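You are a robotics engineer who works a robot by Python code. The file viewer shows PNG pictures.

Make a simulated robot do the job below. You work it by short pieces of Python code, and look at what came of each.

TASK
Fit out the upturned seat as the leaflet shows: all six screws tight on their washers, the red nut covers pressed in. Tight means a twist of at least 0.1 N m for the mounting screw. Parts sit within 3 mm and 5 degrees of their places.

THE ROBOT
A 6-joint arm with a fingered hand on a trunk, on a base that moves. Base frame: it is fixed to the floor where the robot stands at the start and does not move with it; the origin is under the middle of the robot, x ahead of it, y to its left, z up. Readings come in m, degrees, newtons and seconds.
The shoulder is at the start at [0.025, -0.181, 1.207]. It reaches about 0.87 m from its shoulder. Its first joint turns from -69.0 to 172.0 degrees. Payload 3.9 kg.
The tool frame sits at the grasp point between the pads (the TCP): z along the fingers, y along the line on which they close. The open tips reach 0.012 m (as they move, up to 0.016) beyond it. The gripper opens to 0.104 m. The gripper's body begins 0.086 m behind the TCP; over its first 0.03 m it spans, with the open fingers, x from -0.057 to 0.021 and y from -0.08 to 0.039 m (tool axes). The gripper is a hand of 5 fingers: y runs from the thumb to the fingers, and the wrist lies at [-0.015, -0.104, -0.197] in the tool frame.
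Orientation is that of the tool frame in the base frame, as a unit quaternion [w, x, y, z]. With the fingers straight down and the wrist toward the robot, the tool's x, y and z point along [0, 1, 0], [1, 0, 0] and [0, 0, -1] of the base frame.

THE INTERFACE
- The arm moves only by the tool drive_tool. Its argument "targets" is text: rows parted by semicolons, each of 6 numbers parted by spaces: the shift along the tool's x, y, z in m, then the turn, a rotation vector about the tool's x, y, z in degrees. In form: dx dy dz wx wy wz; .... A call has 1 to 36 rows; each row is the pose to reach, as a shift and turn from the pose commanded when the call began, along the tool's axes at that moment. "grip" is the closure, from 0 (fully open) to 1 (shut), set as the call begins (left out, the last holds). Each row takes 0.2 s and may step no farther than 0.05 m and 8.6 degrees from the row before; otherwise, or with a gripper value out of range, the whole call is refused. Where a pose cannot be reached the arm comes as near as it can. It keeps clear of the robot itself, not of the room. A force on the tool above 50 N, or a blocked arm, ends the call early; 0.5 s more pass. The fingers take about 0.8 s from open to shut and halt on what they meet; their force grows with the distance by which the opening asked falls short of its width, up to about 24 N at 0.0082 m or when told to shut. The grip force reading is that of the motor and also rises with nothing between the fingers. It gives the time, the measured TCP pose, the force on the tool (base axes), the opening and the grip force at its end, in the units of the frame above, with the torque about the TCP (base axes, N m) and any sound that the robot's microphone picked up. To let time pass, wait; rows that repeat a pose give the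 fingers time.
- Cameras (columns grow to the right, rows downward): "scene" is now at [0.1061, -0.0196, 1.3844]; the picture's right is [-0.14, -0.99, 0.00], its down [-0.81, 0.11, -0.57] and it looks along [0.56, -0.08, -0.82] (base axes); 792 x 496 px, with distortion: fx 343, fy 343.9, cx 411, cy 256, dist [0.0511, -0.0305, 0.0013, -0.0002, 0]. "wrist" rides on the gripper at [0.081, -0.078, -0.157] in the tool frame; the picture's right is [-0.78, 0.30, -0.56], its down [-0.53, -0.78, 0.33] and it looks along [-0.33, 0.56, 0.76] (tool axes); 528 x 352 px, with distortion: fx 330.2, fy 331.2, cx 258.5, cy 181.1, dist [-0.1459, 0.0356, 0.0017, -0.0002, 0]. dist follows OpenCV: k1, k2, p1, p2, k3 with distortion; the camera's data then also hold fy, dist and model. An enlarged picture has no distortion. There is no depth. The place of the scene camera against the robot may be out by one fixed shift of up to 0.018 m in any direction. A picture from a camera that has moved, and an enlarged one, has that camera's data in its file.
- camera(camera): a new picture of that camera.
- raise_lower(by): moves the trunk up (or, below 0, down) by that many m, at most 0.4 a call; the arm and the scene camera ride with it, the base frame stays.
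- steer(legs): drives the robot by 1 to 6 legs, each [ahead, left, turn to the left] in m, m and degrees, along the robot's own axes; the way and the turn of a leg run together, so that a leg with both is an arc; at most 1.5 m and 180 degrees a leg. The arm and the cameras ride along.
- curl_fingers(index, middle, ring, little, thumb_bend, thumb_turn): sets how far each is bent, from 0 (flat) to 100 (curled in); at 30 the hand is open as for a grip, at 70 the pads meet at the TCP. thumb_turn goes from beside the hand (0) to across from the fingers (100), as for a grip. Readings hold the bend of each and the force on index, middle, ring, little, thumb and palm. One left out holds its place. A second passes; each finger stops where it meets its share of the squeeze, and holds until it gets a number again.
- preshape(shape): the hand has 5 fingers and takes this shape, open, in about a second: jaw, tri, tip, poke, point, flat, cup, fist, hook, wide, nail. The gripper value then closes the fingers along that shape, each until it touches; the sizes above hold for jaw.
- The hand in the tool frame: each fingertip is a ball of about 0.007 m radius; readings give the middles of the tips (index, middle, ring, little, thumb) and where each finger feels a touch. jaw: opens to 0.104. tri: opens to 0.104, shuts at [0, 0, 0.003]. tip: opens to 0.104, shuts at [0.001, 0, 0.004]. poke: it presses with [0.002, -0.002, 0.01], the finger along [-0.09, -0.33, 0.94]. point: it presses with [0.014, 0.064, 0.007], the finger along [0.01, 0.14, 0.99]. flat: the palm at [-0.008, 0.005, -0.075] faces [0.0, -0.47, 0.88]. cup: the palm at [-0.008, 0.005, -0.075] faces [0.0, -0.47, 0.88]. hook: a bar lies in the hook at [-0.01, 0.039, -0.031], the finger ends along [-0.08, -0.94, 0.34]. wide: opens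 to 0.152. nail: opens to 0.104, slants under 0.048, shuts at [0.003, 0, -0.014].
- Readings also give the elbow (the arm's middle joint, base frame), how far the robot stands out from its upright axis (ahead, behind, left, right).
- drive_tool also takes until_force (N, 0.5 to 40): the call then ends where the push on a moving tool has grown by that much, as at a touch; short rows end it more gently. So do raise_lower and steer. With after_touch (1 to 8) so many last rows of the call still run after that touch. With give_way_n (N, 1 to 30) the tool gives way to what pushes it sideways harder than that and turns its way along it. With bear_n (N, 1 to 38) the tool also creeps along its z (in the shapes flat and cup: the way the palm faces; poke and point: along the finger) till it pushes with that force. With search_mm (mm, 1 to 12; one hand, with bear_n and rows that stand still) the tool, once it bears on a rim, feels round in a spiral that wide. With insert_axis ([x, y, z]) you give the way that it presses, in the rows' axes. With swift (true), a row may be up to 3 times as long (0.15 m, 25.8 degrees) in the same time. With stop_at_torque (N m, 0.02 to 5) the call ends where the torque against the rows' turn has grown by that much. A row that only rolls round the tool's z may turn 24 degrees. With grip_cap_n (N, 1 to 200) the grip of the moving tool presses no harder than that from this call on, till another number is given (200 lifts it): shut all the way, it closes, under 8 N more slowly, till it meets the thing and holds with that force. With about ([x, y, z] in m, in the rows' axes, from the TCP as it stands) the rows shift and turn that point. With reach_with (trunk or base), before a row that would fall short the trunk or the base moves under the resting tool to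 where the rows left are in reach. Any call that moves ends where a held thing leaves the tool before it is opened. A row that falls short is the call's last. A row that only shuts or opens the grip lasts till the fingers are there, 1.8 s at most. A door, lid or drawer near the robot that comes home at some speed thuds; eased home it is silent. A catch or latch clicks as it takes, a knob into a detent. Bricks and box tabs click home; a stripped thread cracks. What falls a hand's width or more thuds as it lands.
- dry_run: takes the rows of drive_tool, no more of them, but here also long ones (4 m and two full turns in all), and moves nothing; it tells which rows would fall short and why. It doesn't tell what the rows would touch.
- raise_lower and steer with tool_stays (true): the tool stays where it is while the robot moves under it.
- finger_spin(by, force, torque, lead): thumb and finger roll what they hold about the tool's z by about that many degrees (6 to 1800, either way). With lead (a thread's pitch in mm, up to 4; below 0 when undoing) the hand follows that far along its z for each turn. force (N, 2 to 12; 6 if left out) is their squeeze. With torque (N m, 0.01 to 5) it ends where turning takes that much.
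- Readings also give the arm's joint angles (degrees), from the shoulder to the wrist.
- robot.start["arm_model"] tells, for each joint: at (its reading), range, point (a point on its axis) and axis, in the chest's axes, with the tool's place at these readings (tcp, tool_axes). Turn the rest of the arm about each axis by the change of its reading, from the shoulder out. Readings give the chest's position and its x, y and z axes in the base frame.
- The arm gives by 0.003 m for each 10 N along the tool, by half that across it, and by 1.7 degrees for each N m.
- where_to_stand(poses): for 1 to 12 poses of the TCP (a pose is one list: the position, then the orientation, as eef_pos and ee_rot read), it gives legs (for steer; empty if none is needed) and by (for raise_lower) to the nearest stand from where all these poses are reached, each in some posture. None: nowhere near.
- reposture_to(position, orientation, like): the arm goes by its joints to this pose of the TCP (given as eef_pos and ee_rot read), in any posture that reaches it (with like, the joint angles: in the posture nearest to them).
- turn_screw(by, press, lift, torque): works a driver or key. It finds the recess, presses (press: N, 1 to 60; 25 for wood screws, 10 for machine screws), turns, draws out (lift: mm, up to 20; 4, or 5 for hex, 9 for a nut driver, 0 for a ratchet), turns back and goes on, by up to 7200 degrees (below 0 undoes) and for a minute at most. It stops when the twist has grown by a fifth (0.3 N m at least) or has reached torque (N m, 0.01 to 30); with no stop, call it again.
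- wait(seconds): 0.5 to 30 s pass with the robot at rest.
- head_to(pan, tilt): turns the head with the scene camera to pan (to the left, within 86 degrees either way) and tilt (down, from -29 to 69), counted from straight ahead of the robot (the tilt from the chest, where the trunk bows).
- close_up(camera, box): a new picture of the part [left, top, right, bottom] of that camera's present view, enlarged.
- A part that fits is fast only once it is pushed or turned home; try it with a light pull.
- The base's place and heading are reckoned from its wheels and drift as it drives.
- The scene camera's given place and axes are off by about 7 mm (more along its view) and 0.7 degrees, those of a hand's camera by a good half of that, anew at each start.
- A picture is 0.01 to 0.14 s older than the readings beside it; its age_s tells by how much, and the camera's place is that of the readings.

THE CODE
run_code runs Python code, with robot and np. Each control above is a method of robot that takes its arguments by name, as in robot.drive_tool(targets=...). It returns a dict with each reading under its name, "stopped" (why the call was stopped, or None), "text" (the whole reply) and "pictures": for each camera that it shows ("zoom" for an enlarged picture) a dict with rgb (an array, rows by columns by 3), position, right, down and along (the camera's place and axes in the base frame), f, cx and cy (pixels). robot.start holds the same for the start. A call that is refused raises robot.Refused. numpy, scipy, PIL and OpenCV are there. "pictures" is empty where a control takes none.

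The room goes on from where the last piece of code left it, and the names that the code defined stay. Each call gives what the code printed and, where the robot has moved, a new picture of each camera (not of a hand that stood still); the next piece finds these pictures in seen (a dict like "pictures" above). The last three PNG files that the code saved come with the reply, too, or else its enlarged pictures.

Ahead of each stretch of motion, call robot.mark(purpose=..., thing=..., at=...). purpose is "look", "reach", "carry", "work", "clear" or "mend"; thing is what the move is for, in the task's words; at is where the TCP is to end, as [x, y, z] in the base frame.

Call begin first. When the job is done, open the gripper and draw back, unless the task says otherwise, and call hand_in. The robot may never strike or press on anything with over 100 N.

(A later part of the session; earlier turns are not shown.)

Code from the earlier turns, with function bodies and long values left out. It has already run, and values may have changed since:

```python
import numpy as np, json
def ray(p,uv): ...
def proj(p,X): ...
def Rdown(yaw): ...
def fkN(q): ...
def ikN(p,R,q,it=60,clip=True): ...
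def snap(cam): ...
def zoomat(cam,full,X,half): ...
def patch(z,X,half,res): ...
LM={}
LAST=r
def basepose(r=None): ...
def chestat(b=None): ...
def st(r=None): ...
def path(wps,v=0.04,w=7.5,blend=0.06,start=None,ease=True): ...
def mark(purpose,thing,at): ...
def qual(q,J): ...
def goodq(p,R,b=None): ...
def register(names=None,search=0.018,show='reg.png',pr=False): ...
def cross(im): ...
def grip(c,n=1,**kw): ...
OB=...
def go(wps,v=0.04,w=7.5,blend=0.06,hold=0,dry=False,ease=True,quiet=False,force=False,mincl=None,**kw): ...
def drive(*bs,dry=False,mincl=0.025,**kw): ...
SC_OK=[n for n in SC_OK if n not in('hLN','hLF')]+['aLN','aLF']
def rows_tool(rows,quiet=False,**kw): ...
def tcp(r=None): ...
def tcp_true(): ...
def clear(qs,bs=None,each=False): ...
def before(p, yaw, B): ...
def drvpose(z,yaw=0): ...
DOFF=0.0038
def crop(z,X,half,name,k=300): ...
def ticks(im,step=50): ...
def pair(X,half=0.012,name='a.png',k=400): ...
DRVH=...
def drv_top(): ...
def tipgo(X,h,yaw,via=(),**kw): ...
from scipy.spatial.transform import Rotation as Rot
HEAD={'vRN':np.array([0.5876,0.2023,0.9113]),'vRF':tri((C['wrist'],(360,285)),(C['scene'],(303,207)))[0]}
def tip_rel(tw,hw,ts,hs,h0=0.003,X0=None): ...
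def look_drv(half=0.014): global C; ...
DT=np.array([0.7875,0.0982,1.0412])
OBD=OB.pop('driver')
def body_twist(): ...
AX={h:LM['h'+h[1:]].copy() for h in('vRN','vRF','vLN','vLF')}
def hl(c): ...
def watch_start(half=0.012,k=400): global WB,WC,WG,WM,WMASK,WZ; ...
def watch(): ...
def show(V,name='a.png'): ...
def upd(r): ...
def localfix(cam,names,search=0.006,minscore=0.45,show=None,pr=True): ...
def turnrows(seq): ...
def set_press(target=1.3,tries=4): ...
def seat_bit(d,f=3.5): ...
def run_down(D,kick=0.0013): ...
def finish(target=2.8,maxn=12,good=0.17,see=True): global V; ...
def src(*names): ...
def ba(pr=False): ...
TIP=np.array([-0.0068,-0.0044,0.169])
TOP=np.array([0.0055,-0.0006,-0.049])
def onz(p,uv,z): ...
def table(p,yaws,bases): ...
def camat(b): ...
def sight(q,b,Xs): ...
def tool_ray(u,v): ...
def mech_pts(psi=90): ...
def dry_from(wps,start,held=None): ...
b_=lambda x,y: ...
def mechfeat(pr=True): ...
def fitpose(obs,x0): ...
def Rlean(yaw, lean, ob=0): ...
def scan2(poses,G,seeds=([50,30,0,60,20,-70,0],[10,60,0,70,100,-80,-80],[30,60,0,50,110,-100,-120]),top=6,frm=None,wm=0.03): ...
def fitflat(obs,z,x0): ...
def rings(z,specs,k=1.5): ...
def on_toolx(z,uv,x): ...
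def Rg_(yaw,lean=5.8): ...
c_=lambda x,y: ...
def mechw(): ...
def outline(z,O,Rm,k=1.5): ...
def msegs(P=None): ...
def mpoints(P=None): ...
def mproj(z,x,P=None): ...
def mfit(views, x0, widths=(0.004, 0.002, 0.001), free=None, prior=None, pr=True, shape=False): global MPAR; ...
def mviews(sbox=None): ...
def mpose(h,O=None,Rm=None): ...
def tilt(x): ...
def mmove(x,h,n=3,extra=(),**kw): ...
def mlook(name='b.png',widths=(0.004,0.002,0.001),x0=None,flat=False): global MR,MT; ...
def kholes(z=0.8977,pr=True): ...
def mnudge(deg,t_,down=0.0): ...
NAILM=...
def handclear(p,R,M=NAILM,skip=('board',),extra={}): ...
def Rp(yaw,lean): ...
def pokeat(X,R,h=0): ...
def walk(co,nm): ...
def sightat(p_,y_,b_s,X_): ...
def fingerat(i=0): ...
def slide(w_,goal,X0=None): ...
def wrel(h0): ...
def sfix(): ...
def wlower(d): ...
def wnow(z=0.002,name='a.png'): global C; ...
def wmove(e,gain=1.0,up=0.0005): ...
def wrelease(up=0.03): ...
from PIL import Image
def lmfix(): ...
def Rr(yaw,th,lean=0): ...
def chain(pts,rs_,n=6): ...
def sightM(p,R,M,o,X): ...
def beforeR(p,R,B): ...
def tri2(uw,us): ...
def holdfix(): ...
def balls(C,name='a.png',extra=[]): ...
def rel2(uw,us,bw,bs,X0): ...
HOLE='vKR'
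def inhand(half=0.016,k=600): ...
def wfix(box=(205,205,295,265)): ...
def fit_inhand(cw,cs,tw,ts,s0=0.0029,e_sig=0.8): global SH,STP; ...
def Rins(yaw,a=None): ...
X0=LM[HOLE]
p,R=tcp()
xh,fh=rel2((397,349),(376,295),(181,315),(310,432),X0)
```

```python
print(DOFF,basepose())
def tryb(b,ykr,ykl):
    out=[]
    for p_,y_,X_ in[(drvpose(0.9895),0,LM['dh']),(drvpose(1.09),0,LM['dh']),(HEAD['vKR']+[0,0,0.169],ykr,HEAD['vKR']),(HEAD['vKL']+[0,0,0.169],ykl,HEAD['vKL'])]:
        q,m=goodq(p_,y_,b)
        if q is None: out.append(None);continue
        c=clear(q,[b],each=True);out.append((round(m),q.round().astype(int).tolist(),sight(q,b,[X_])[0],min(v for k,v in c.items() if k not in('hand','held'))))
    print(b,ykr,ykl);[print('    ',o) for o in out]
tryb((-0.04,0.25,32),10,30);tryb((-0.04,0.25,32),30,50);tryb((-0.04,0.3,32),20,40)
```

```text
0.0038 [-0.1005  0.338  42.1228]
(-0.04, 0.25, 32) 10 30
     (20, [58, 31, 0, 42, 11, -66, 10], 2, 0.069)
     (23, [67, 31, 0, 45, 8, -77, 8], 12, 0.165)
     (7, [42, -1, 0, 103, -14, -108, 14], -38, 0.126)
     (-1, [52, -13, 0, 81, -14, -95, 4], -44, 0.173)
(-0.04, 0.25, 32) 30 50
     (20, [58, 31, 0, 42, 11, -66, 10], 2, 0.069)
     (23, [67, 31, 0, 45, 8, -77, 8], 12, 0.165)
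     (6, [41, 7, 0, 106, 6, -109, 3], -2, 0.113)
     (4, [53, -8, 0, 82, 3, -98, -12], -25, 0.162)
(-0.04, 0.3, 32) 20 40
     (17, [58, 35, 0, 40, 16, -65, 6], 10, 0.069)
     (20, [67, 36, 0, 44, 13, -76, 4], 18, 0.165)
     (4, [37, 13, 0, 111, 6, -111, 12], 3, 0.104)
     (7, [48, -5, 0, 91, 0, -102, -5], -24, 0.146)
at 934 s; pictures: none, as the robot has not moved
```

```python
G=np.array([(x,y,h) for x in(-0.2,-0.16,-0.12,-0.08) for y in(0.2,0.25,0.3,0.35,0.39) for h in range(20,51,4)],float)
C_=[chestat(g) for g in G];res=[];SC={}
for h_ in('vKR','vKL'):
    for yw in(20,35,50,65,80):
        p_=HEAD[h_]+[0,0,0.169];R_=Rdown(yw);pp=np.array([Rc.T@(p_-c) for c,Rc in C_]);RR=np.array([Rc.T@R_ for c,Rc in C_])
        q,n,P_=ikN(pp,RR,np.tile(np.array([50,15,0,70,15,-90,0.]),(len(G),1)),it=45);m=qual(q,fkN(q)[2]);m[n>5e-4]=-99
        SC[h_,yw]=[(m[i],sight(q[i],G[i],[HEAD[h_]])[0] if m[i]>8 else -99,q[i]) for i in range(len(G))]
for i,g in enumerate(G):
    for y1 in(20,35,50,65,80):
        for y2 in(20,35,50,65,80):
            a,b=SC['vKR',y1][i],SC['vKL',y2][i];s_=min(min(a[0],b[0]),16)+min(min(a[1],b[1]),20)-np.hypot(np.linalg.norm(g[:2]-[-0.04,0.25]),np.radians(g[2]-32)*0.45)*40-0.05*(y1+abs(y2-y1))
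            res.append((round(s_,1),g.tolist(),y1,y2,round(a[0]),a[1],round(b[0]),b[1],a[2].round().astype(int).tolist(),b[2].round().astype(int).tolist()))
for r_ in sorted(res,reverse=True)[:8]: print(r_)
```

```text
(np.float64(29.1), [-0.08, 0.25, 40.0], 65, 65, 15, 100, 17, 21, [39, 36, 0, 100, 51, -100, -12], [55, 9, 0, 78, 24, -98, -20])
(np.float64(28.8), [-0.12, 0.3, 36.0], 50, 65, 17, 76, 20, 29, [43, 32, 0, 93, 41, -98, -9], [60, 12, 0, 68, 28, -95, -27])
(np.float64(28.8), [-0.12, 0.3, 36.0], 35, 65, 16, 55, 20, 29, [42, 29, 0, 96, 29, -99, 4], [60, 12, 0, 68, 28, -95, -27])
(np.float64(28.8), [-0.12, 0.3, 32.0], 35, 65, 16, 34, 18, 20, [46, 21, 0, 91, 23, -99, -2], [63, 6, 0, 63, 25, -93, -29])
(np.float64(28.7), [-0.12, 0.3, 32.0], 50, 65, 16, 55, 18, 20, [48, 24, 0, 88, 35, -99, -13], [63, 6, 0, 63, 25, -93, -29])
(np.float64(28.7), [-0.12, 0.25, 40.0], 65, 65, 16, 83, 23, 24, [46, 33, 0, 87, 48, -99, -20], [62, 11, 0, 65, 25, -92, -25])
(np.float64(28.7), [-0.12, 0.25, 40.0], 50, 65, 17, 69, 23, 24, [43, 31, 0, 92, 37, -98, -6], [62, 11, 0, 65, 25, -92, -25])
(np.float64(28.7), [-0.12, 0.25, 40.0], 35, 65, 16, 46, 23, 24, [43, 27, 0, 95, 24, -99, 6], [62, 11, 0, 65, 25, -92, -25])
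at 934 s; pictures: none, as the robot has not moved
```

```python
BR=(-0.04,0.25,32);BK2=(-0.12,0.28,39)
mark('reach','electric driver',drvpose(0.9895))
pb,Rb=beforeR([0.735,0.115,1.095],Rdown(0),BR);p,R=tcp();print(pb)
Rm=Rot.from_rotvec(Rot.from_matrix(Rb@R.T).as_rotvec()*0.25).as_matrix()@R
wps=[(p+[-0.002,-0.004,0.06],Rm),(pb,Rb)]
Q=go(wps,dry=True);print(min((handclear(p_,R_,NAILM,skip=('board',)) for p_,R_ in path(wps)),key=lambda t:t[0]))
go(wps)
drive(BR);register(show=None);ba(pr=False)
r=upd(robot.preshape(shape='tri'));st(r)
go([(drvpose(1.074),0)],grip=0.36)
localfix('scene',['cR','cL','dh'],0.003,0.5)
z=zoomat('wrist',snap('wrist'),DT,0.02);im,n=patch(z,DT,0.02,0.0001);Image.fromarray(cross(im)).save('a.png')
z2=zoomat('scene',snap('scene'),DT,0.02);print(z2 is None)
if z2 is not None: im2,n=patch(z2,DT,0.02,0.0001);Image.fromarray(np.hstack([cross(im),cross(im2)])).save('a.png')
```

```text
[0.6861 0.3413 1.095 ]
rows 10, model err 0.0001, quality 13 (end 25), clearance 0.044 hand-hub at step 0, end q [53, 33, 0, 71, 13, -90, 16]
every row is in reach
(np.float64(0.03491018710650041), 'thumb', 'seat')
t=936.6 p=[0.6882 0.3416 1.0952] yaw=10.16 tilt=[-0.32 -0.01] F=[0.4, 0.1, -1.3] T=[0.0, 0.01, 0.0] w=0.0233 gf=0.0 ff=[0.0, 0.0, 0.0, 0.0, 0.0, 0.0] q=[54, 32, 0, 72, 12, -91, 16] cz=1.272 stop=None
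   > joints allow a turn about the tool's z of: [70.0, -60.0]
   > stops so far: 1
sweep clearance 0.120 hand-driver at step 19, base max x -0.040, tcp x max 0.737 end [0.737 0.115 1.095] yaw 0 | base [-0.04    0.2495 31.9228]
t=938.7 p=[0.7361 0.1101 1.0945] yaw=-0.48 tilt=[-0.25 -0.  ] F=[-0.7, -0.7, -0.4] T=[-0.02, -0.01, 0.01] w=0.0233 gf=0.2 ff=[0.0, 0.0, 0.0, 0.0, 0.1, 0.0] q=[54, 32, 0, 72, 11, -91, 16] cz=1.273 stop=None
   > stops so far: 1
registered on 2/2: shift at base [-0.5 -0.3] mm, turn 0.15 deg, rms 0.04 mm; out: []
t=939.6 p=[0.7363 0.1115 1.0941] yaw=-0.32 tilt=[-0.28  0.01] F=[-0.1, -0.5, 0.0] T=[0.03, -0.01, 0.0] w=0.0944 gf=0.1 ff=[0.0, 0.0, 0.0, 0.1, 0.0, 0.1] q=[54, 32, 0, 72, 12, -91, 16] cz=1.273 stop=None
   > stops so far: 1
t=941.0 p=[0.7877 0.0927 1.0751] yaw=0.24 tilt=[-0.07 -0.14] F=[-0.9, -0.6, -0.4] T=[0.0, 0.02, -0.04] w=0.0647 gf=0.0 ff=[0.1, 0.0, 0.1, 0.0, 0.0, 0.1] q=[64, 31, 0, 48, 8, -77, 9] cz=1.273 stop=None
   > joints allow a turn about the tool's z of: [40.0, -30.0]
   > stops so far: 1
localfix scene ['cR', 'cL', 'dh'] e/sig [ 0.1  0.1  0.3 -0.3  0.2  0.2] max res 0.2
False
at 941 s; pictures: scene, wrist, a.png
```

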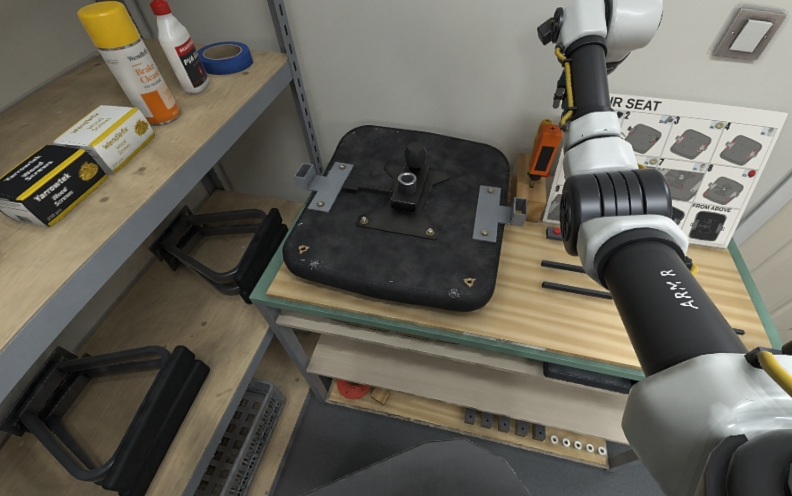

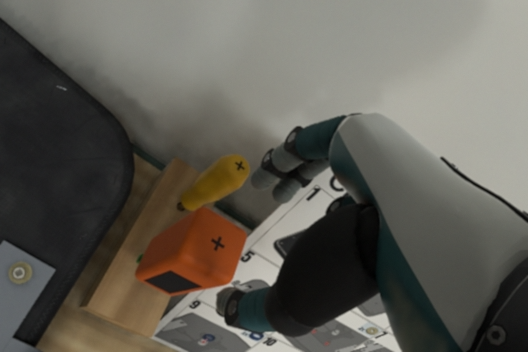

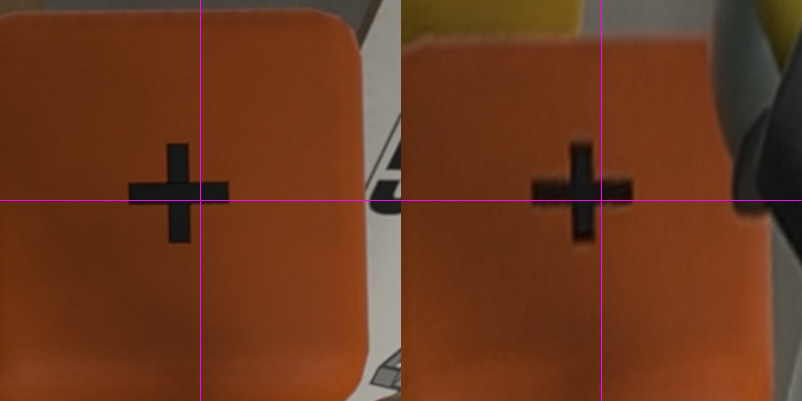

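```python
DT=np.array([0.7882,0.1003,1.0412])
go([(drvpose(1.055),0),(drvpose(0.9895),0)],v=0.03,mincl=-0.05)
print(LAST.get('touch'))
r=grip(1.0,grip_cap_n=200)
for i in range(3):
    if r['finger forces'][4]>20: break
    r=rows_tool([[0,0,0]]*3)
```

```text
t=943.1 p=[0.7898 0.0971 0.9887] yaw=0.22 tilt=[0.05 0.07] F=[-0.5, -0.2, -0.2] T=[0.03, -0.03, -0.04] w=0.0663 gf=0.2 ff=[0.1, 0.0, 0.1, 0.0, 0.0, 0.0] q=[57, 30, 0, 44, 10, -67, 11] cz=1.273 stop=None
   > joints allow a turn about the tool's z of: [40.0, -30.0]
   > stops so far: 1
None
t=944.9 p=[0.7895 0.097  0.9883] yaw=0.22 tilt=[-0.02  0.07] F=[-1.3, 0.6, -0.5] T=[-0.02, 0.02, 0.01] w=0.0366 gf=23.6 ff=[9.2, 8.7, 0.0, 0.1, 18.9, 0.0] q=[57, 30, 0, 44, 10, -67, 11] cz=1.273 stop=None
   > mean force: [-0.13, -0.15, 0.23]
   > touch: [[0.0072, 0.0192, 0.0039], [-0.0097, 0.0206, 0.0032], -, -, [-0.0003, -0.0226, 0.0034]]
   > joints allow a turn about the tool's z of: [40.0, -30.0]
   > stops so far: 1
   tips [[0.0093, 0.0234, 0.004], [-0.0088, 0.0238, 0.0019], [-0.0251, -0.0074, -0.0579], [-0.0361, -0.008, -0.064], [0.0, -0.0267, 0.0038]]
t=945.8 p=[0.7897 0.0968 0.9884] yaw=0.21 tilt=[-0.06  0.07] F=[-0.7, -0.3, -0.4] T=[0.03, 0.06, 0.03] w=0.0329 gf=23.8 ff=[11.1, 11.3, 0.1, 0.0, 23.1, 0.1] q=[58, 30, 0, 44, 10, -67, 11] cz=1.273 stop=None
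   > mean force: [-0.67, 0.19, -0.3]
   > touch: [[0.0089, 0.0188, 0.0037], [-0.0086, 0.0186, 0.0027], -, -, [-0.0004, -0.0236, 0.0031]]
   > joints allow a turn about the tool's z of: [40.0, -30.0]
   > stops so far: 1
at 946 s; pictures: scene, wrist
```

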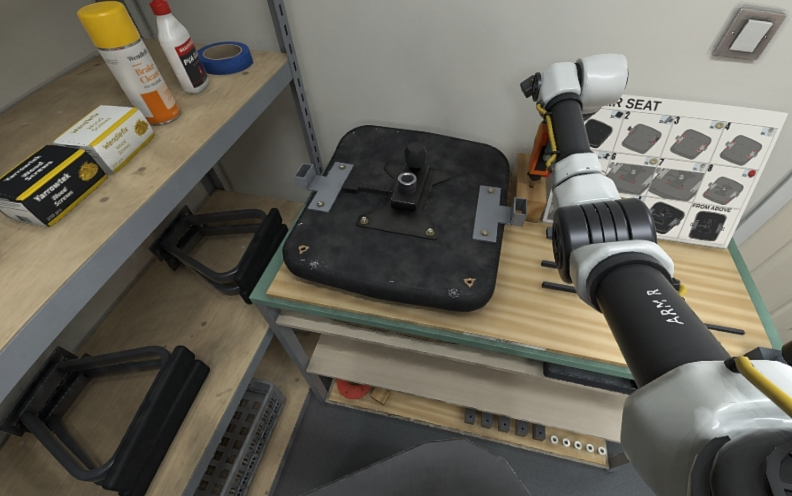

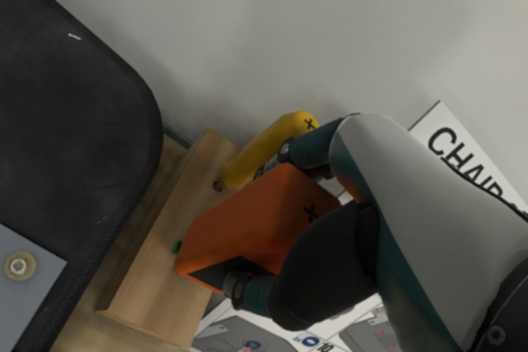

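```python
HOLE='vKR';YK=45
mark('carry','electric driver',HEAD[HOLE]+[0,0,0.172])
OB.pop('driver');p,R=tcp()
pb,yb=before(HEAD[HOLE]+[0.003,-0.006,0.169+0.045],YK,BK2);print(pb,yb)
wps=[(p+[0,0,0.075],R),(p+[0,0,0.135],R),(pb,yb)]
Q=go(wps,blend=0.045,dry=True)
P_=path(wps,blend=0.045);print([(np.round(a[0]-p,3).tolist()) for a in P_[:7]])
go(wps,blend=0.045,mincl=-0.05);HELD=list(DRVH);print(LAST.get('touch'))
drive(BK2,mincl=0.01);register(show=None);ba(pr=False)
TOP,im=drv_top();print(TOP);Image.fromarray(cross(im)).save('m.png')
TIP=np.array([0.002,-0.001,0.169]);lmfix()
p,R=tcp_true();C=pair(p+R@TIP,0.016,'a.png',600)
```

```text
[0.6472 0.2016 1.1226] 38.084477071343514
rows 10, model err 0.0001, quality 12 (end 12), clearance 0.050 hand-leaflet at step 0, end q [47, 34, 0, 95, 38, -103, -1]
every row is in reach
[[0.0, 0.0, 0.017], [-0.0, -0.0, 0.052], [0.0, 0.0, 0.09], [-0.007, 0.005, 0.125], [-0.033, 0.025, 0.135], [-0.06, 0.044, 0.135], [-0.087, 0.064, 0.135]]
t=948.9 p=[0.6468 0.2026 1.1233] yaw=37.86 tilt=[-0.02 -0.31] F=[-0.6, 0.0, -3.5] T=[-0.02, -0.02, -0.04] w=0.0326 gf=23.6 ff=[11.0, 11.2, 0.0, 0.1, 22.2, 0.1] q=[48, 32, 0, 95, 36, -104, -1] cz=1.273 stop=None
   > touch: [[0.0087, 0.0188, 0.0038], [-0.0094, 0.0191, 0.0028], -, -, [0.0004, -0.0222, 0.0034]]
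   > joints allow a turn about the tool's z of: [90.0, -50.0]
   > stops so far: 1
[[0.0087, 0.0188, 0.0038], [-0.0094, 0.0191, 0.0028], None, None, [0.0004, -0.0222, 0.0034]]
sweep clearance 0.056 held-sockR at step 0, base max x -0.040, tcp x max 0.647 end [0.568 0.317 1.123] yaw 45 | base [-0.1198  0.2795 38.8845]
t=950.8 p=[0.5683 0.3188 1.1223] yaw=44.75 tilt=[0.11 0.12] F=[0.6, -0.3, -3.4] T=[-0.01, -0.05, 0.01] w=0.0326 gf=23.8 ff=[11.0, 11.1, 0.0, 0.0, 22.1, 0.0] q=[48, 33, 0, 95, 37, -104, -1] cz=1.272 stop=None
   > touch: [[0.0093, 0.0191, 0.0031], [-0.0092, 0.0196, 0.0033], -, -, [-0.0009, -0.0232, 0.0033]]
   > stops so far: 1
registered on 7/7: shift at base [-0.1  0.3] mm, turn -0.02 deg, rms 0.35 mm; out: []
[ 0.0043 -0.0003 -0.051 ]
localfix wrist ['cL'] e/sig [-0.3  1.8  1.  -0.6 -0.1 -0.1] max res 0.2
at 951 s; pictures: scene, wrist, m.png, a.png
```

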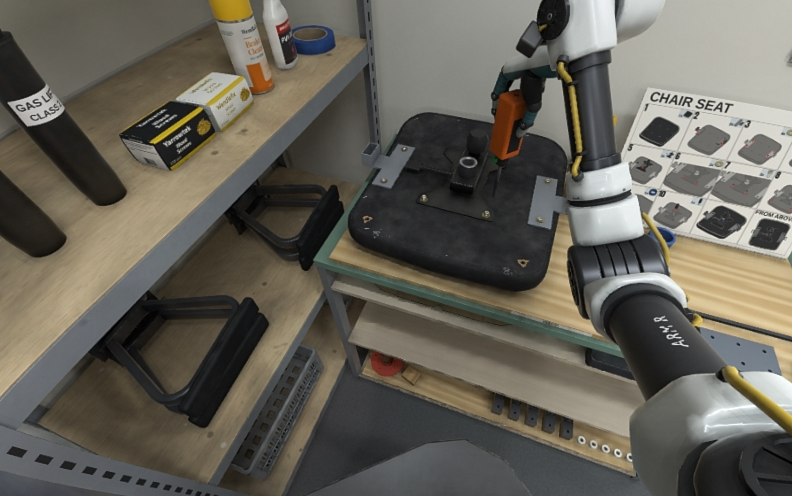

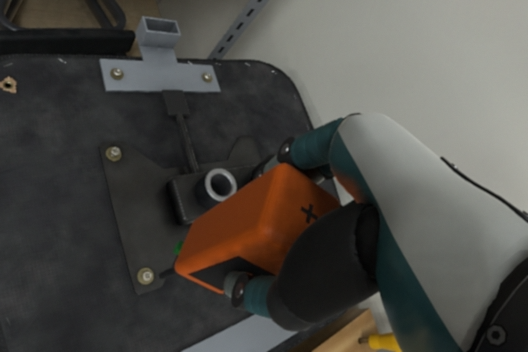

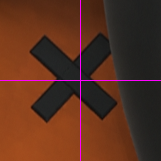

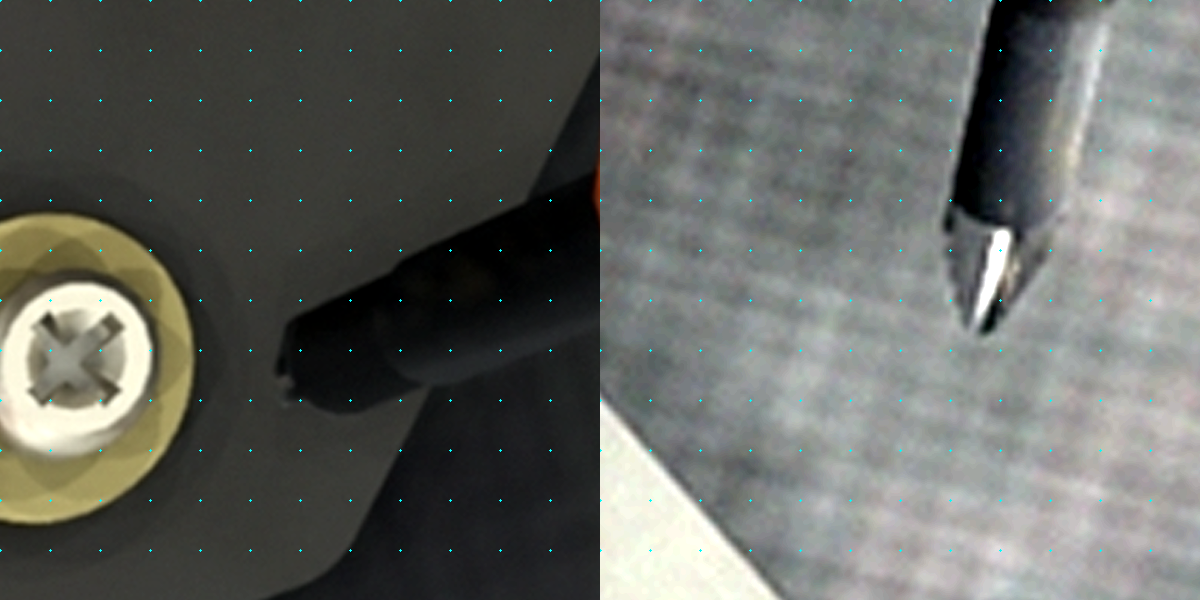

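```python
cs=crop(zoomat('scene',snap('scene'),HEAD[HOLE],0.012),HEAD[HOLE],0.012,None,300)
dw=np.array([82,356])-proj(C['wrist'],HEAD[HOLE])[0];print(dw)
T_=tri2(np.array([283,385])-dw,(380,331));p,R=tcp_true();print((T_-HEAD[HOLE])*1000)
# tip in the tool frame, from the hand camera's own ray at the known length
o,d_=ray(C['wrist'],(283,385));s_=np.linalg.norm(T_-o);TIP=R.T@(o+d_*s_-p);print(TIP,np.linalg.norm(TIP-TOP))
Image.fromarray(ticks(cs['rgb'])).save('m.png')
```

```text
[-1.6464 -7.8853]
[-4.1702 -5.2912 45.3945]
[ 0.0011 -0.0055  0.1677] 0.21876450379542445
at 951 s; pictures: m.png
```

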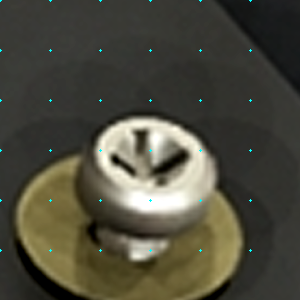

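```python
TIP=np.array([0.0011,-0.0055,0.1685])
tipgo(HEAD[HOLE],0.006,YK,v=0.025,mincl=-0.05);look_drv()
```

```text
t=952.0 p=[0.5683 0.3202 1.082 ] yaw=45.24 tilt=[0.53 1.56] F=[-0.6, 0.3, -4.0] T=[0.0, 0.0, -0.01] w=0.0323 gf=23.6 ff=[11.1, 11.1, 0.0, 0.0, 22.0, 0.0] q=[41, 34, 0, 96, 39, -97, -1] cz=1.272 stop=None
   > touch: [[0.0099, 0.0196, 0.0039], [-0.0087, 0.0185, 0.0031], -, -, [0.0004, -0.0228, 0.0028]]
   > joints allow a turn about the tool's z of: [100.0, -60.0]
   > stops so far: 1
localfix wrist ['cL'] e/sig [-0.4  0.4  0.3 -0.2 -0.1 -0.1] max res 0.1
expected tip - head [-0.57 -0.24  4.63]
at 952 s; pictures: scene, wrist, a.png
```

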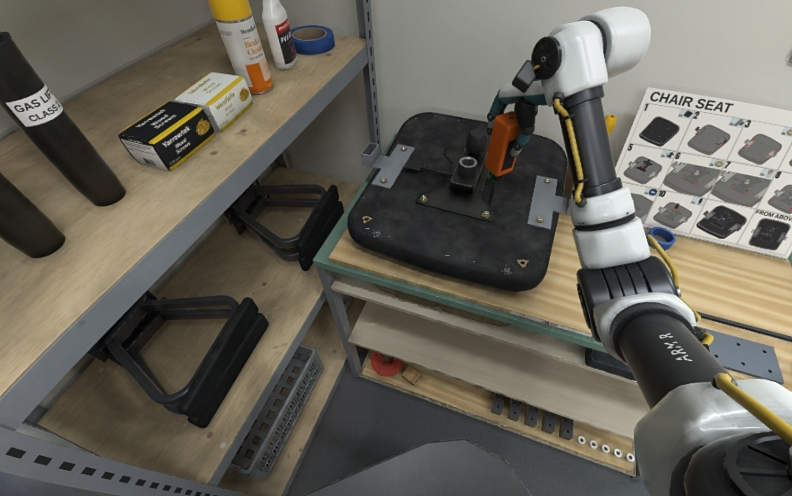

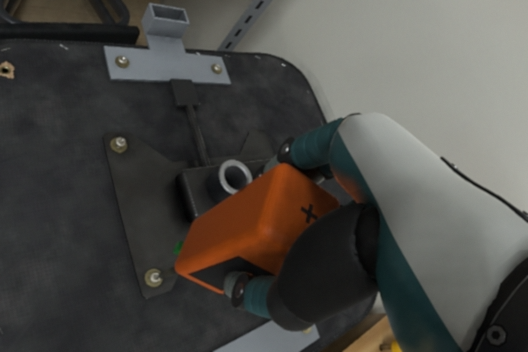

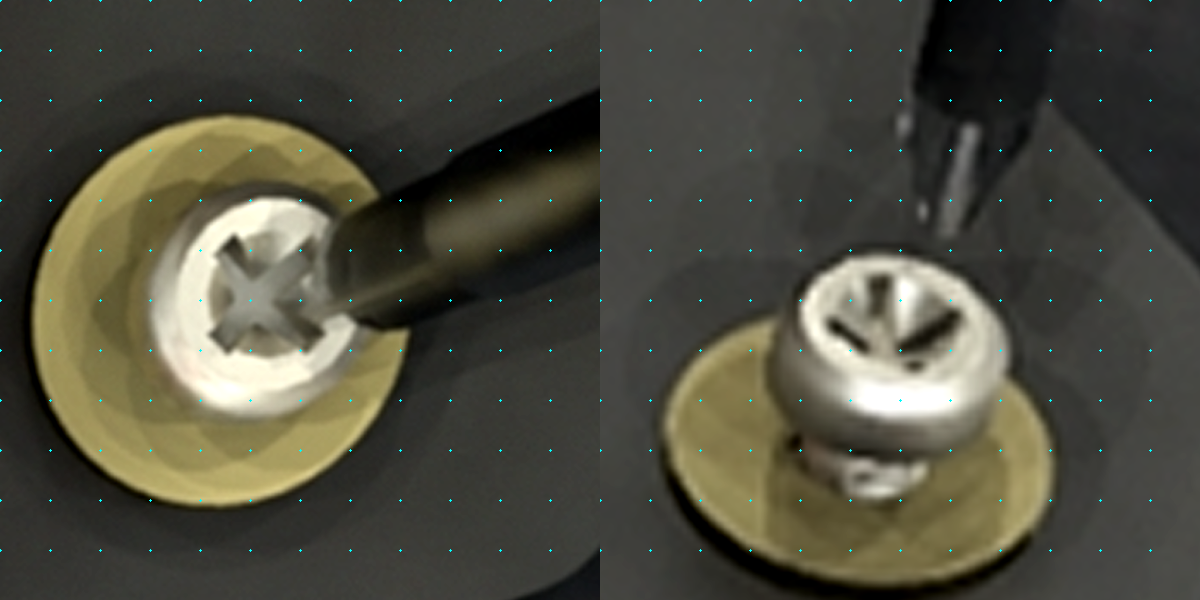

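```python
d=tip_rel((322,297),(270,293),(343,230),(295,318),0.005,X0=HEAD[HOLE])
V=[watch_start()];H0=hl(V[0]);print(H0)
```

```text
tip-hole [ 0.47 -1.11  5.42] [ 0.3  0.  -0.2  0.4  0.6]
washer [-1.32  0.9   0.  ] 0.52
0.008402577439856548
at 952 s; pictures: 5114_zoom.png, 5115_zoom.png
```

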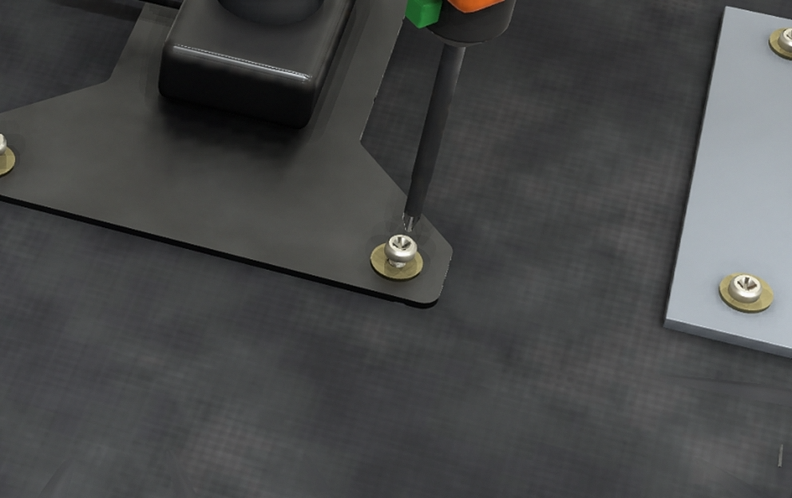

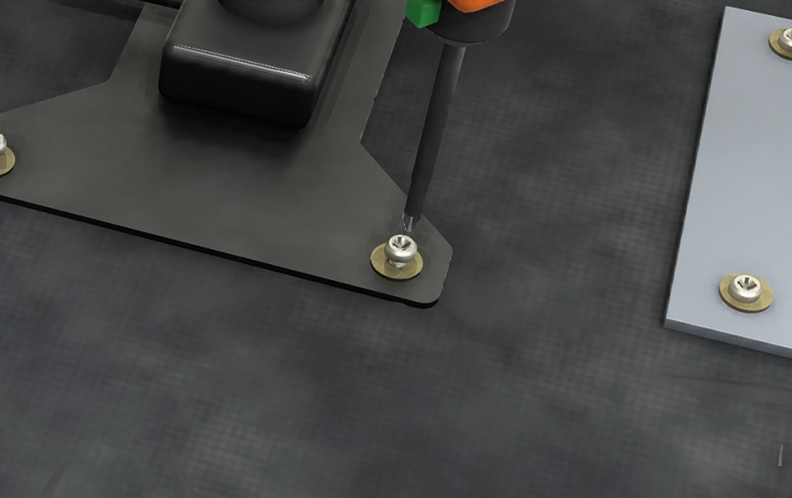

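```python
mark('work','screw',HEAD[HOLE]+[0,0,0.163])
p,R=tcp_true();TIP=R.T@(HEAD[HOLE]+d-p);print(TIP)
z0=tcp()[0][2];r=seat_bit(d);st(r);print((tcp()[0][2]-z0)*1000,d[2]*1000)
set_press();V.append(watch());print(hl(V[-1])*1000);show(V)
```

```text
[-0.0002 -0.0054  0.1677]
t=954.9 p=[0.5679 0.3215 1.0724] yaw=45.40 tilt=[0.56 1.6 ] F=[1.0, -0.2, -1.4] T=[-0.01, 0.0, 0.03] w=0.0323 gf=24.2 ff=[11.2, 11.2, 0.0, 0.1, 22.2, 0.0] q=[40, 34, 0, 96, 39, -96, -1] cz=1.272 stop=None
   > touch: [[0.0098, 0.0195, 0.0034], [-0.0081, 0.0194, 0.0032], -, -, [-0.0005, -0.0233, 0.0028]]
   > joints allow a turn about the tool's z of: [100.0, -60.0]
   > stops so far: 1
-9.517143812360906 5.415343461227174
  press: 1.04 mm -> [0.11, -0.41, 1.05]
8.11800587858584
at 956 s; pictures: scene, wrist, a.png
```

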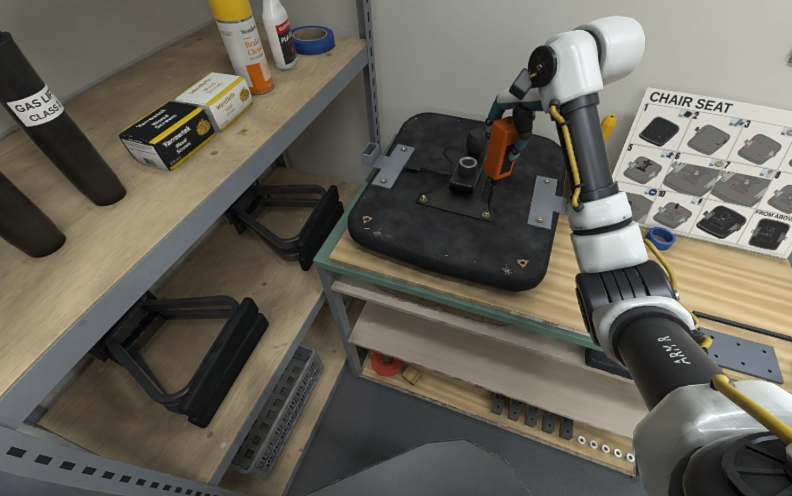

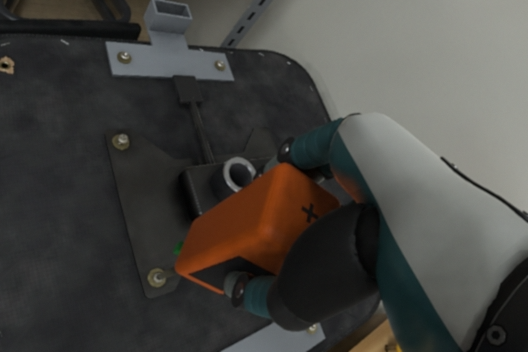

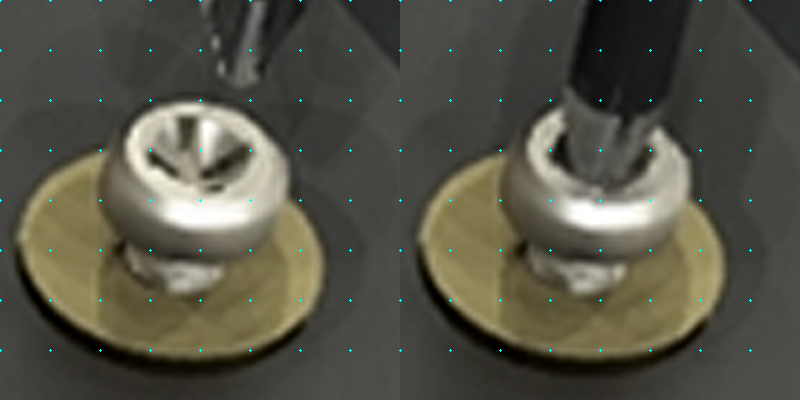

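```python
V.append(run_down(0.0040));show(V);print(LAST.get('touch'),LAST['finger forces'])
```

```text
t 963.3 yaw 43.4 z 1.0702 mean None F [-0.1, 0.6, 3.9] T [0.0, 0.0, 0.07] head 5.08 
left 1.58
[[0.0088, 0.0182, 0.0036], [-0.0083, 0.0197, 0.0032], None, None, [0.0011, -0.0229, 0.0031]] [12.2, 11.1, 0.1, 0.0, 23.4, 0.1]
at 963 s; pictures: scene, wrist, a.png
```

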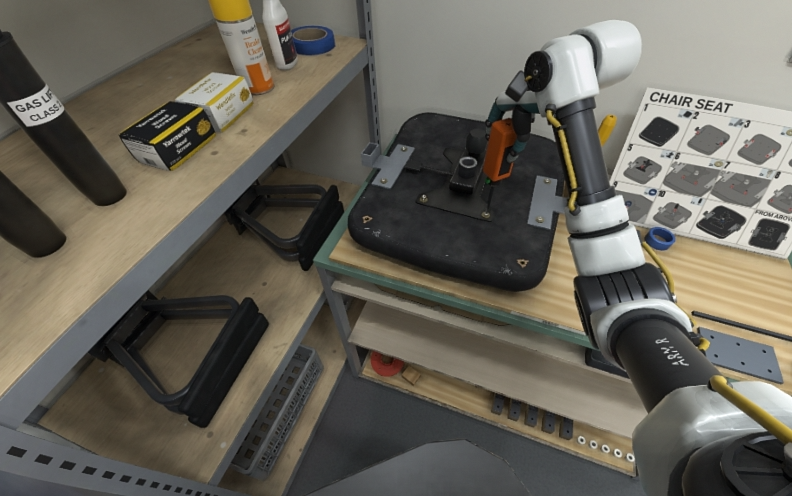

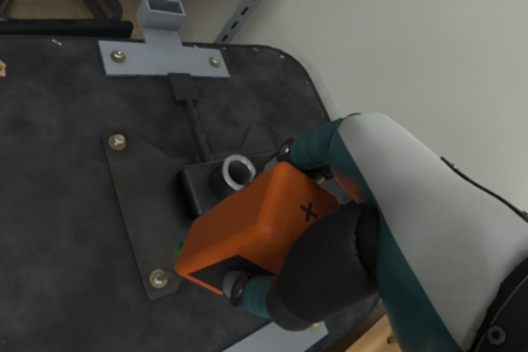

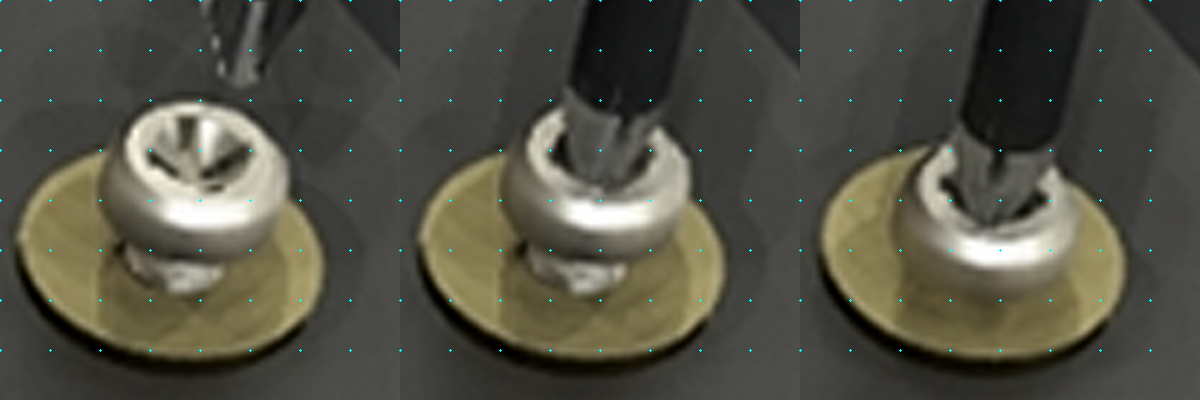

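```python
V=[V[-1]];finish(maxn=3);show(V);print(LAST.get('touch'),LAST['finger forces'],body_twist())
```

```text
t 968.3 dz 0.00 mean [0.0, -0.31, 2.37] T [-0.01, -0.02, 0.04] left 0.19
t 970.2 dz 0.20 mean [-0.39, -0.1, 0.37] T [-0.02, 0.0, 0.02] left -0.04
t 971.5 dz 1.10 mean [0.29, 0.01, 1.92] T [0.0, 0.0, 0.01] left -0.04
[[0.0091, 0.0184, 0.0044], [-0.0097, 0.0187, 0.0033], None, None, [0.0, -0.0229, 0.0028]] [11.8, 11.8, 0.0, 0.0, 23.6, 0.1] (np.float64(2.1), array([3.8, 0.1]))
at 972 s; pictures: scene, wrist, a.png
```

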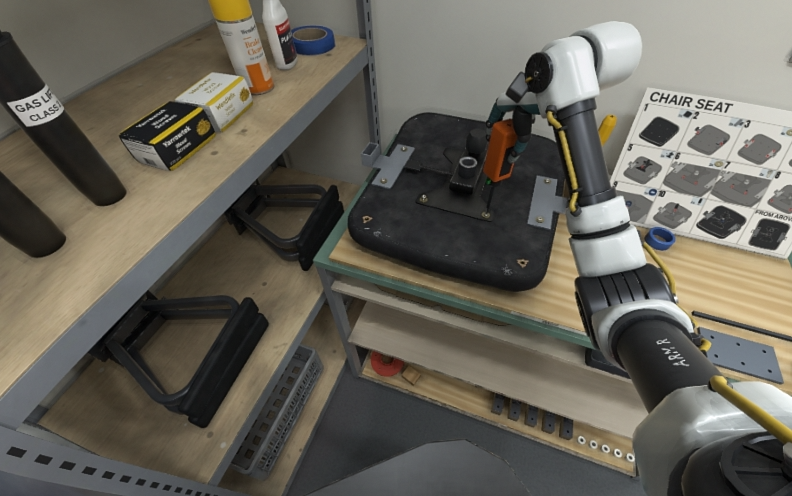

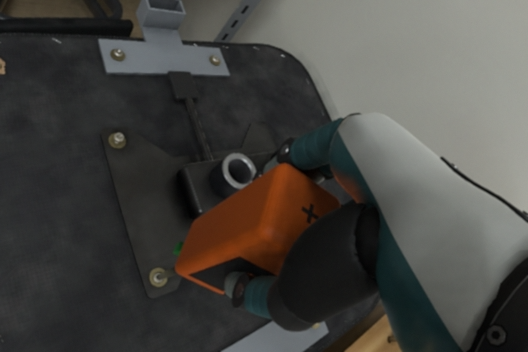

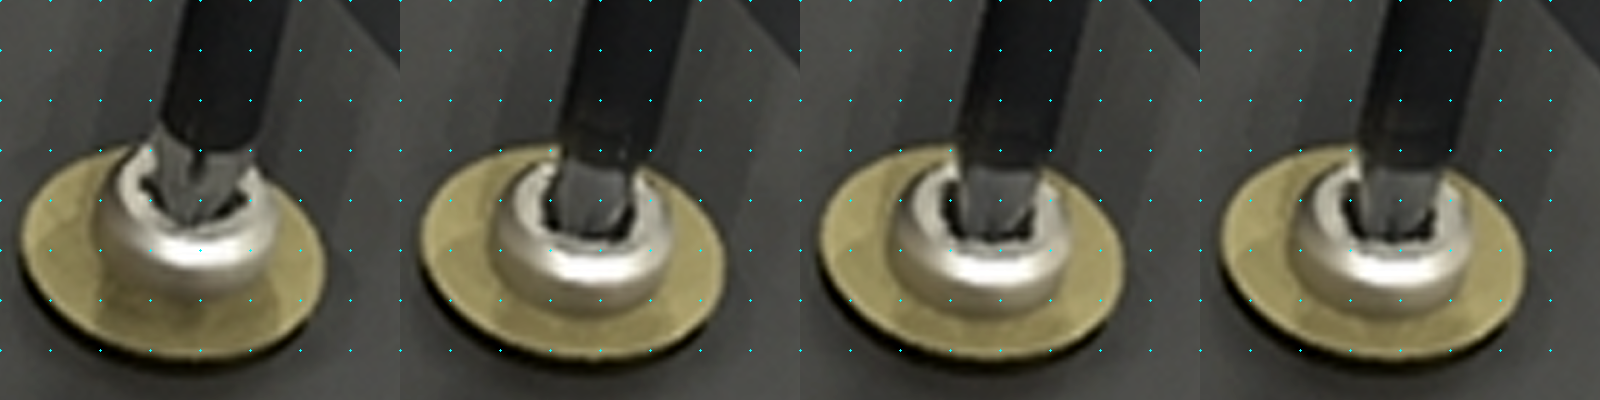

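```python
V=[V[-1]];finish(maxn=3);show(V);print(LAST.get('touch'),LAST['finger forces'],body_twist())
```

```text
t 972.8 dz 0.40 mean [-0.06, -0.23, 3.75] T [0.01, 0.06, 0.03] left -0.27
t 974.6 dz -0.43 mean [-0.21, 0.14, 2.41] T [0.02, -0.03, 0.2] left -0.34
[[0.0093, 0.0178, 0.0043], [-0.0087, 0.0202, 0.0029], None, None, [-0.0005, -0.023, 0.0033]] [11.8, 12.4, 0.0, 0.0, 23.7, 0.0] (np.float64(5.5), array([ 3.5, -0.3]))
at 975 s; pictures: scene, wrist, a.png
```

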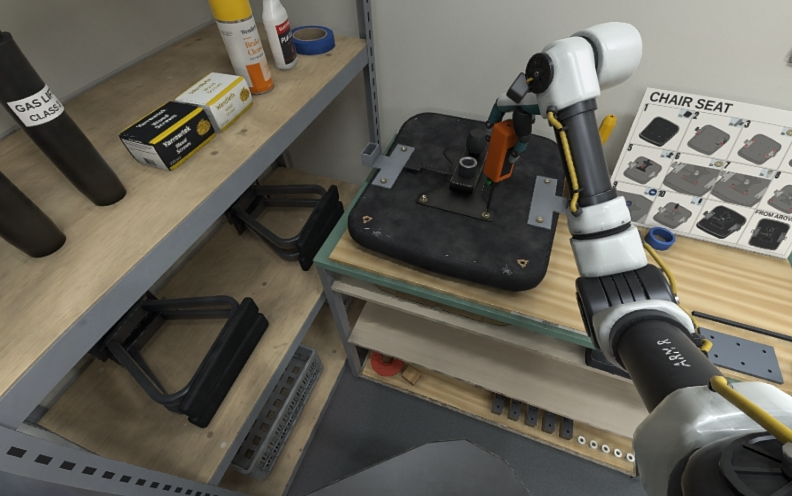

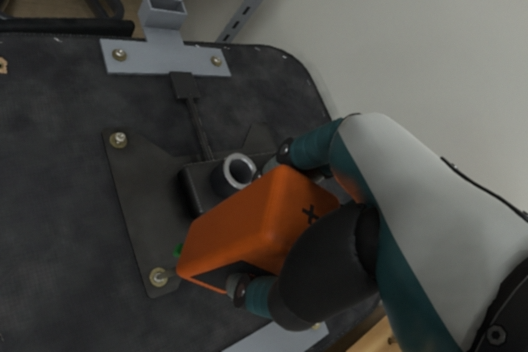

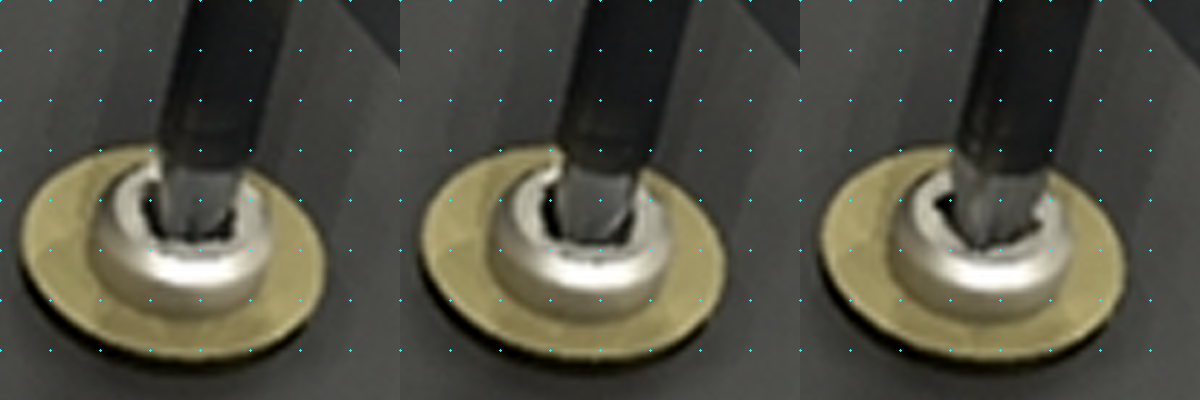

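```python
mark('clear','screw',HEAD[HOLE]+[0,0,0.19])
r=rows_tool(turnrows([(-0.3,-0.0012),(-1.5,-0.002),(-3,-0.0026),(-3.5,-0.004),(-3.5,-0.007),(-3.5,-0.012),(-3.5,-0.02),(-3.5,-0.03)]))
V=[V[-1],watch()];show(V);TOP=drv_top()[0];print(TOP,body_twist(),hl(V[-1])*1000)
```

```text
t=976.8 p=[0.5678 0.3214 1.0965] yaw=46.65 tilt=[0.34 1.63] F=[-0.2, -0.2, -4.1] T=[-0.01, 0.01, 0.0] w=0.0303 gf=23.7 ff=[11.0, 12.0, 0.0, 0.1, 22.9, 0.1] q=[43, 34, 0, 96, 40, -98, -2] cz=1.272 stop=None
   > touch: [[0.0088, 0.0192, 0.0036], [-0.0091, 0.0184, 0.0039], -, -, [0.0017, -0.0232, 0.003]]
   > joints allow a turn about the tool's z of: [100.0, -60.0]
   > stops so far: 1
[ 0.0056 -0.0006 -0.051 ] (np.float64(-0.8), array([ 5.6, -0.6])) 3.478250785350973
at 977 s; pictures: scene, wrist, a.png
```

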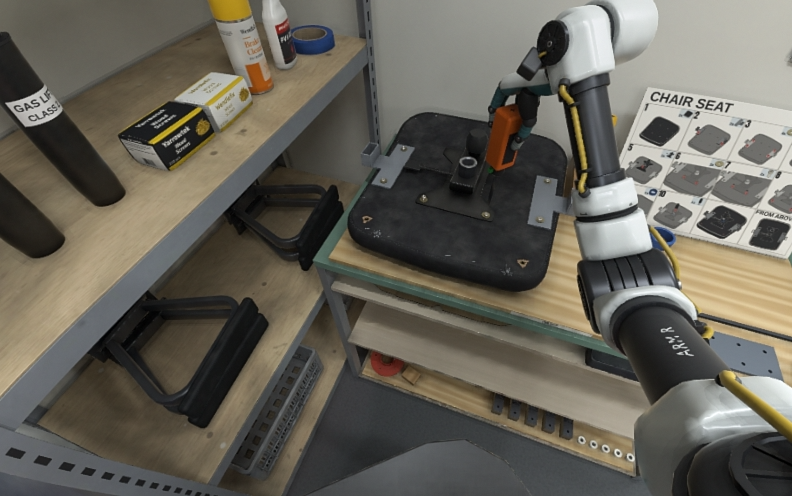

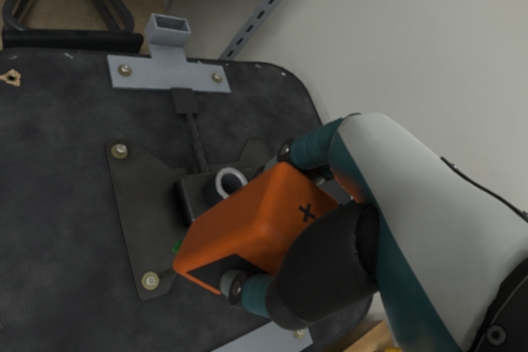

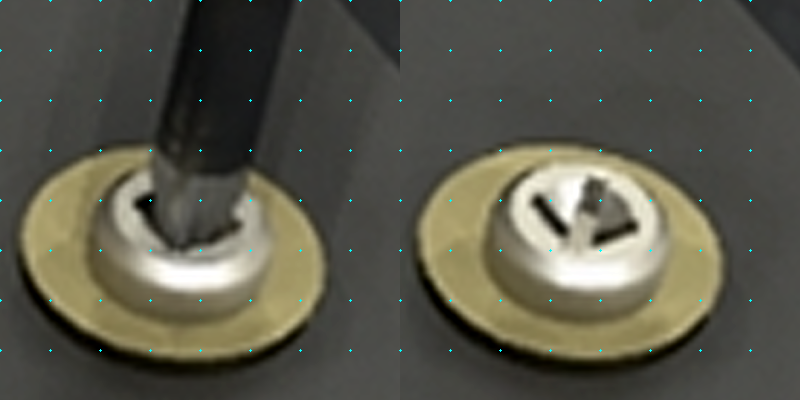

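```python
HEAD['vKR']=np.r_[AX['vKR'][:2],0.8992+0.0046]
lmfix();p,R=tcp_true();C=pair(HEAD[HOLE]+[0,0,0.012],0.02,'a.png',600);print((p+R@TIP-HEAD[HOLE])*1000)
```

```text
localfix wrist ['cL'] e/sig [-0.4 -0.2 -0.2  0.1 -0.1 -0.1] max res 0.0
[ 0.2731  0.0551 24.921 ]
at 977 s; pictures: a.png
```

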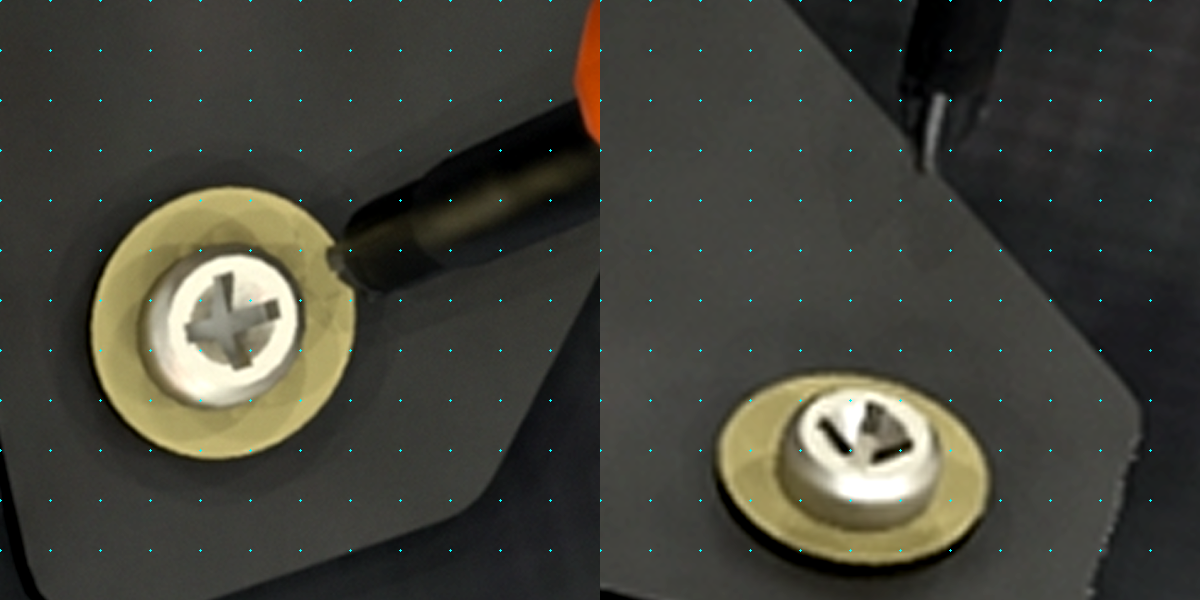

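```python
x_,f_=rel2((333,262),(325,170),(234,319),(265,432),HEAD[HOLE]);print(x_,f_)
p,R=tcp_true();TIP=R.T@(HEAD[HOLE]+x_/1000-p);print(TIP,np.linalg.norm(TIP-TOP))
HOLE='vKL';YK=65
mark('carry','electric driver',HEAD[HOLE]+[0,0,0.172])
tipgo(HEAD[HOLE],0.007,YK,via=[np.array([-0.002,-0.02,0.024])],dry=True)
tipgo(HEAD[HOLE],0.007,YK,via=[np.array([-0.002,-0.02,0.024])],v=0.035,mincl=-0.001);look_drv()
```

```text
[-0.9071  0.5895 24.731 ] [ 0.3221  0.9612 -0.9935 -0.2853]
[ 0.001  -0.0058  0.1679] 0.21896956606501358
rows 6, model err 0.0000, quality 16 (end 21), clearance 0.015 held-seat at step 5, end q [61, 14, 0, 67, 29, -94, -25]
every row is in reach
t=978.4 p=[0.5738 0.4715 1.0829] yaw=65.00 tilt=[-0.36  1.62] F=[0.4, -0.1, -3.3] T=[-0.02, -0.02, 0.01] w=0.0303 gf=24.0 ff=[11.0, 11.8, 0.0, 0.0, 22.8, 0.0] q=[60, 13, 0, 69, 29, -94, -24] cz=1.272 stop=None
   > touch: [[0.0085, 0.0191, 0.0038], [-0.0095, 0.0185, 0.0036], -, -, [0.0027, -0.0235, 0.0029]]
   > joints allow a turn about the tool's z of: [120.0, -30.0]
   > stops so far: 1
localfix wrist ['cL'] e/sig [-0.5  0.2  0.1 -0.1 -0.2 -0.1] max res 0.1
localfix: nothing seen
expected tip - head [-0.77 -0.67  6.16]
at 978 s; pictures: scene, wrist, a.png
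```

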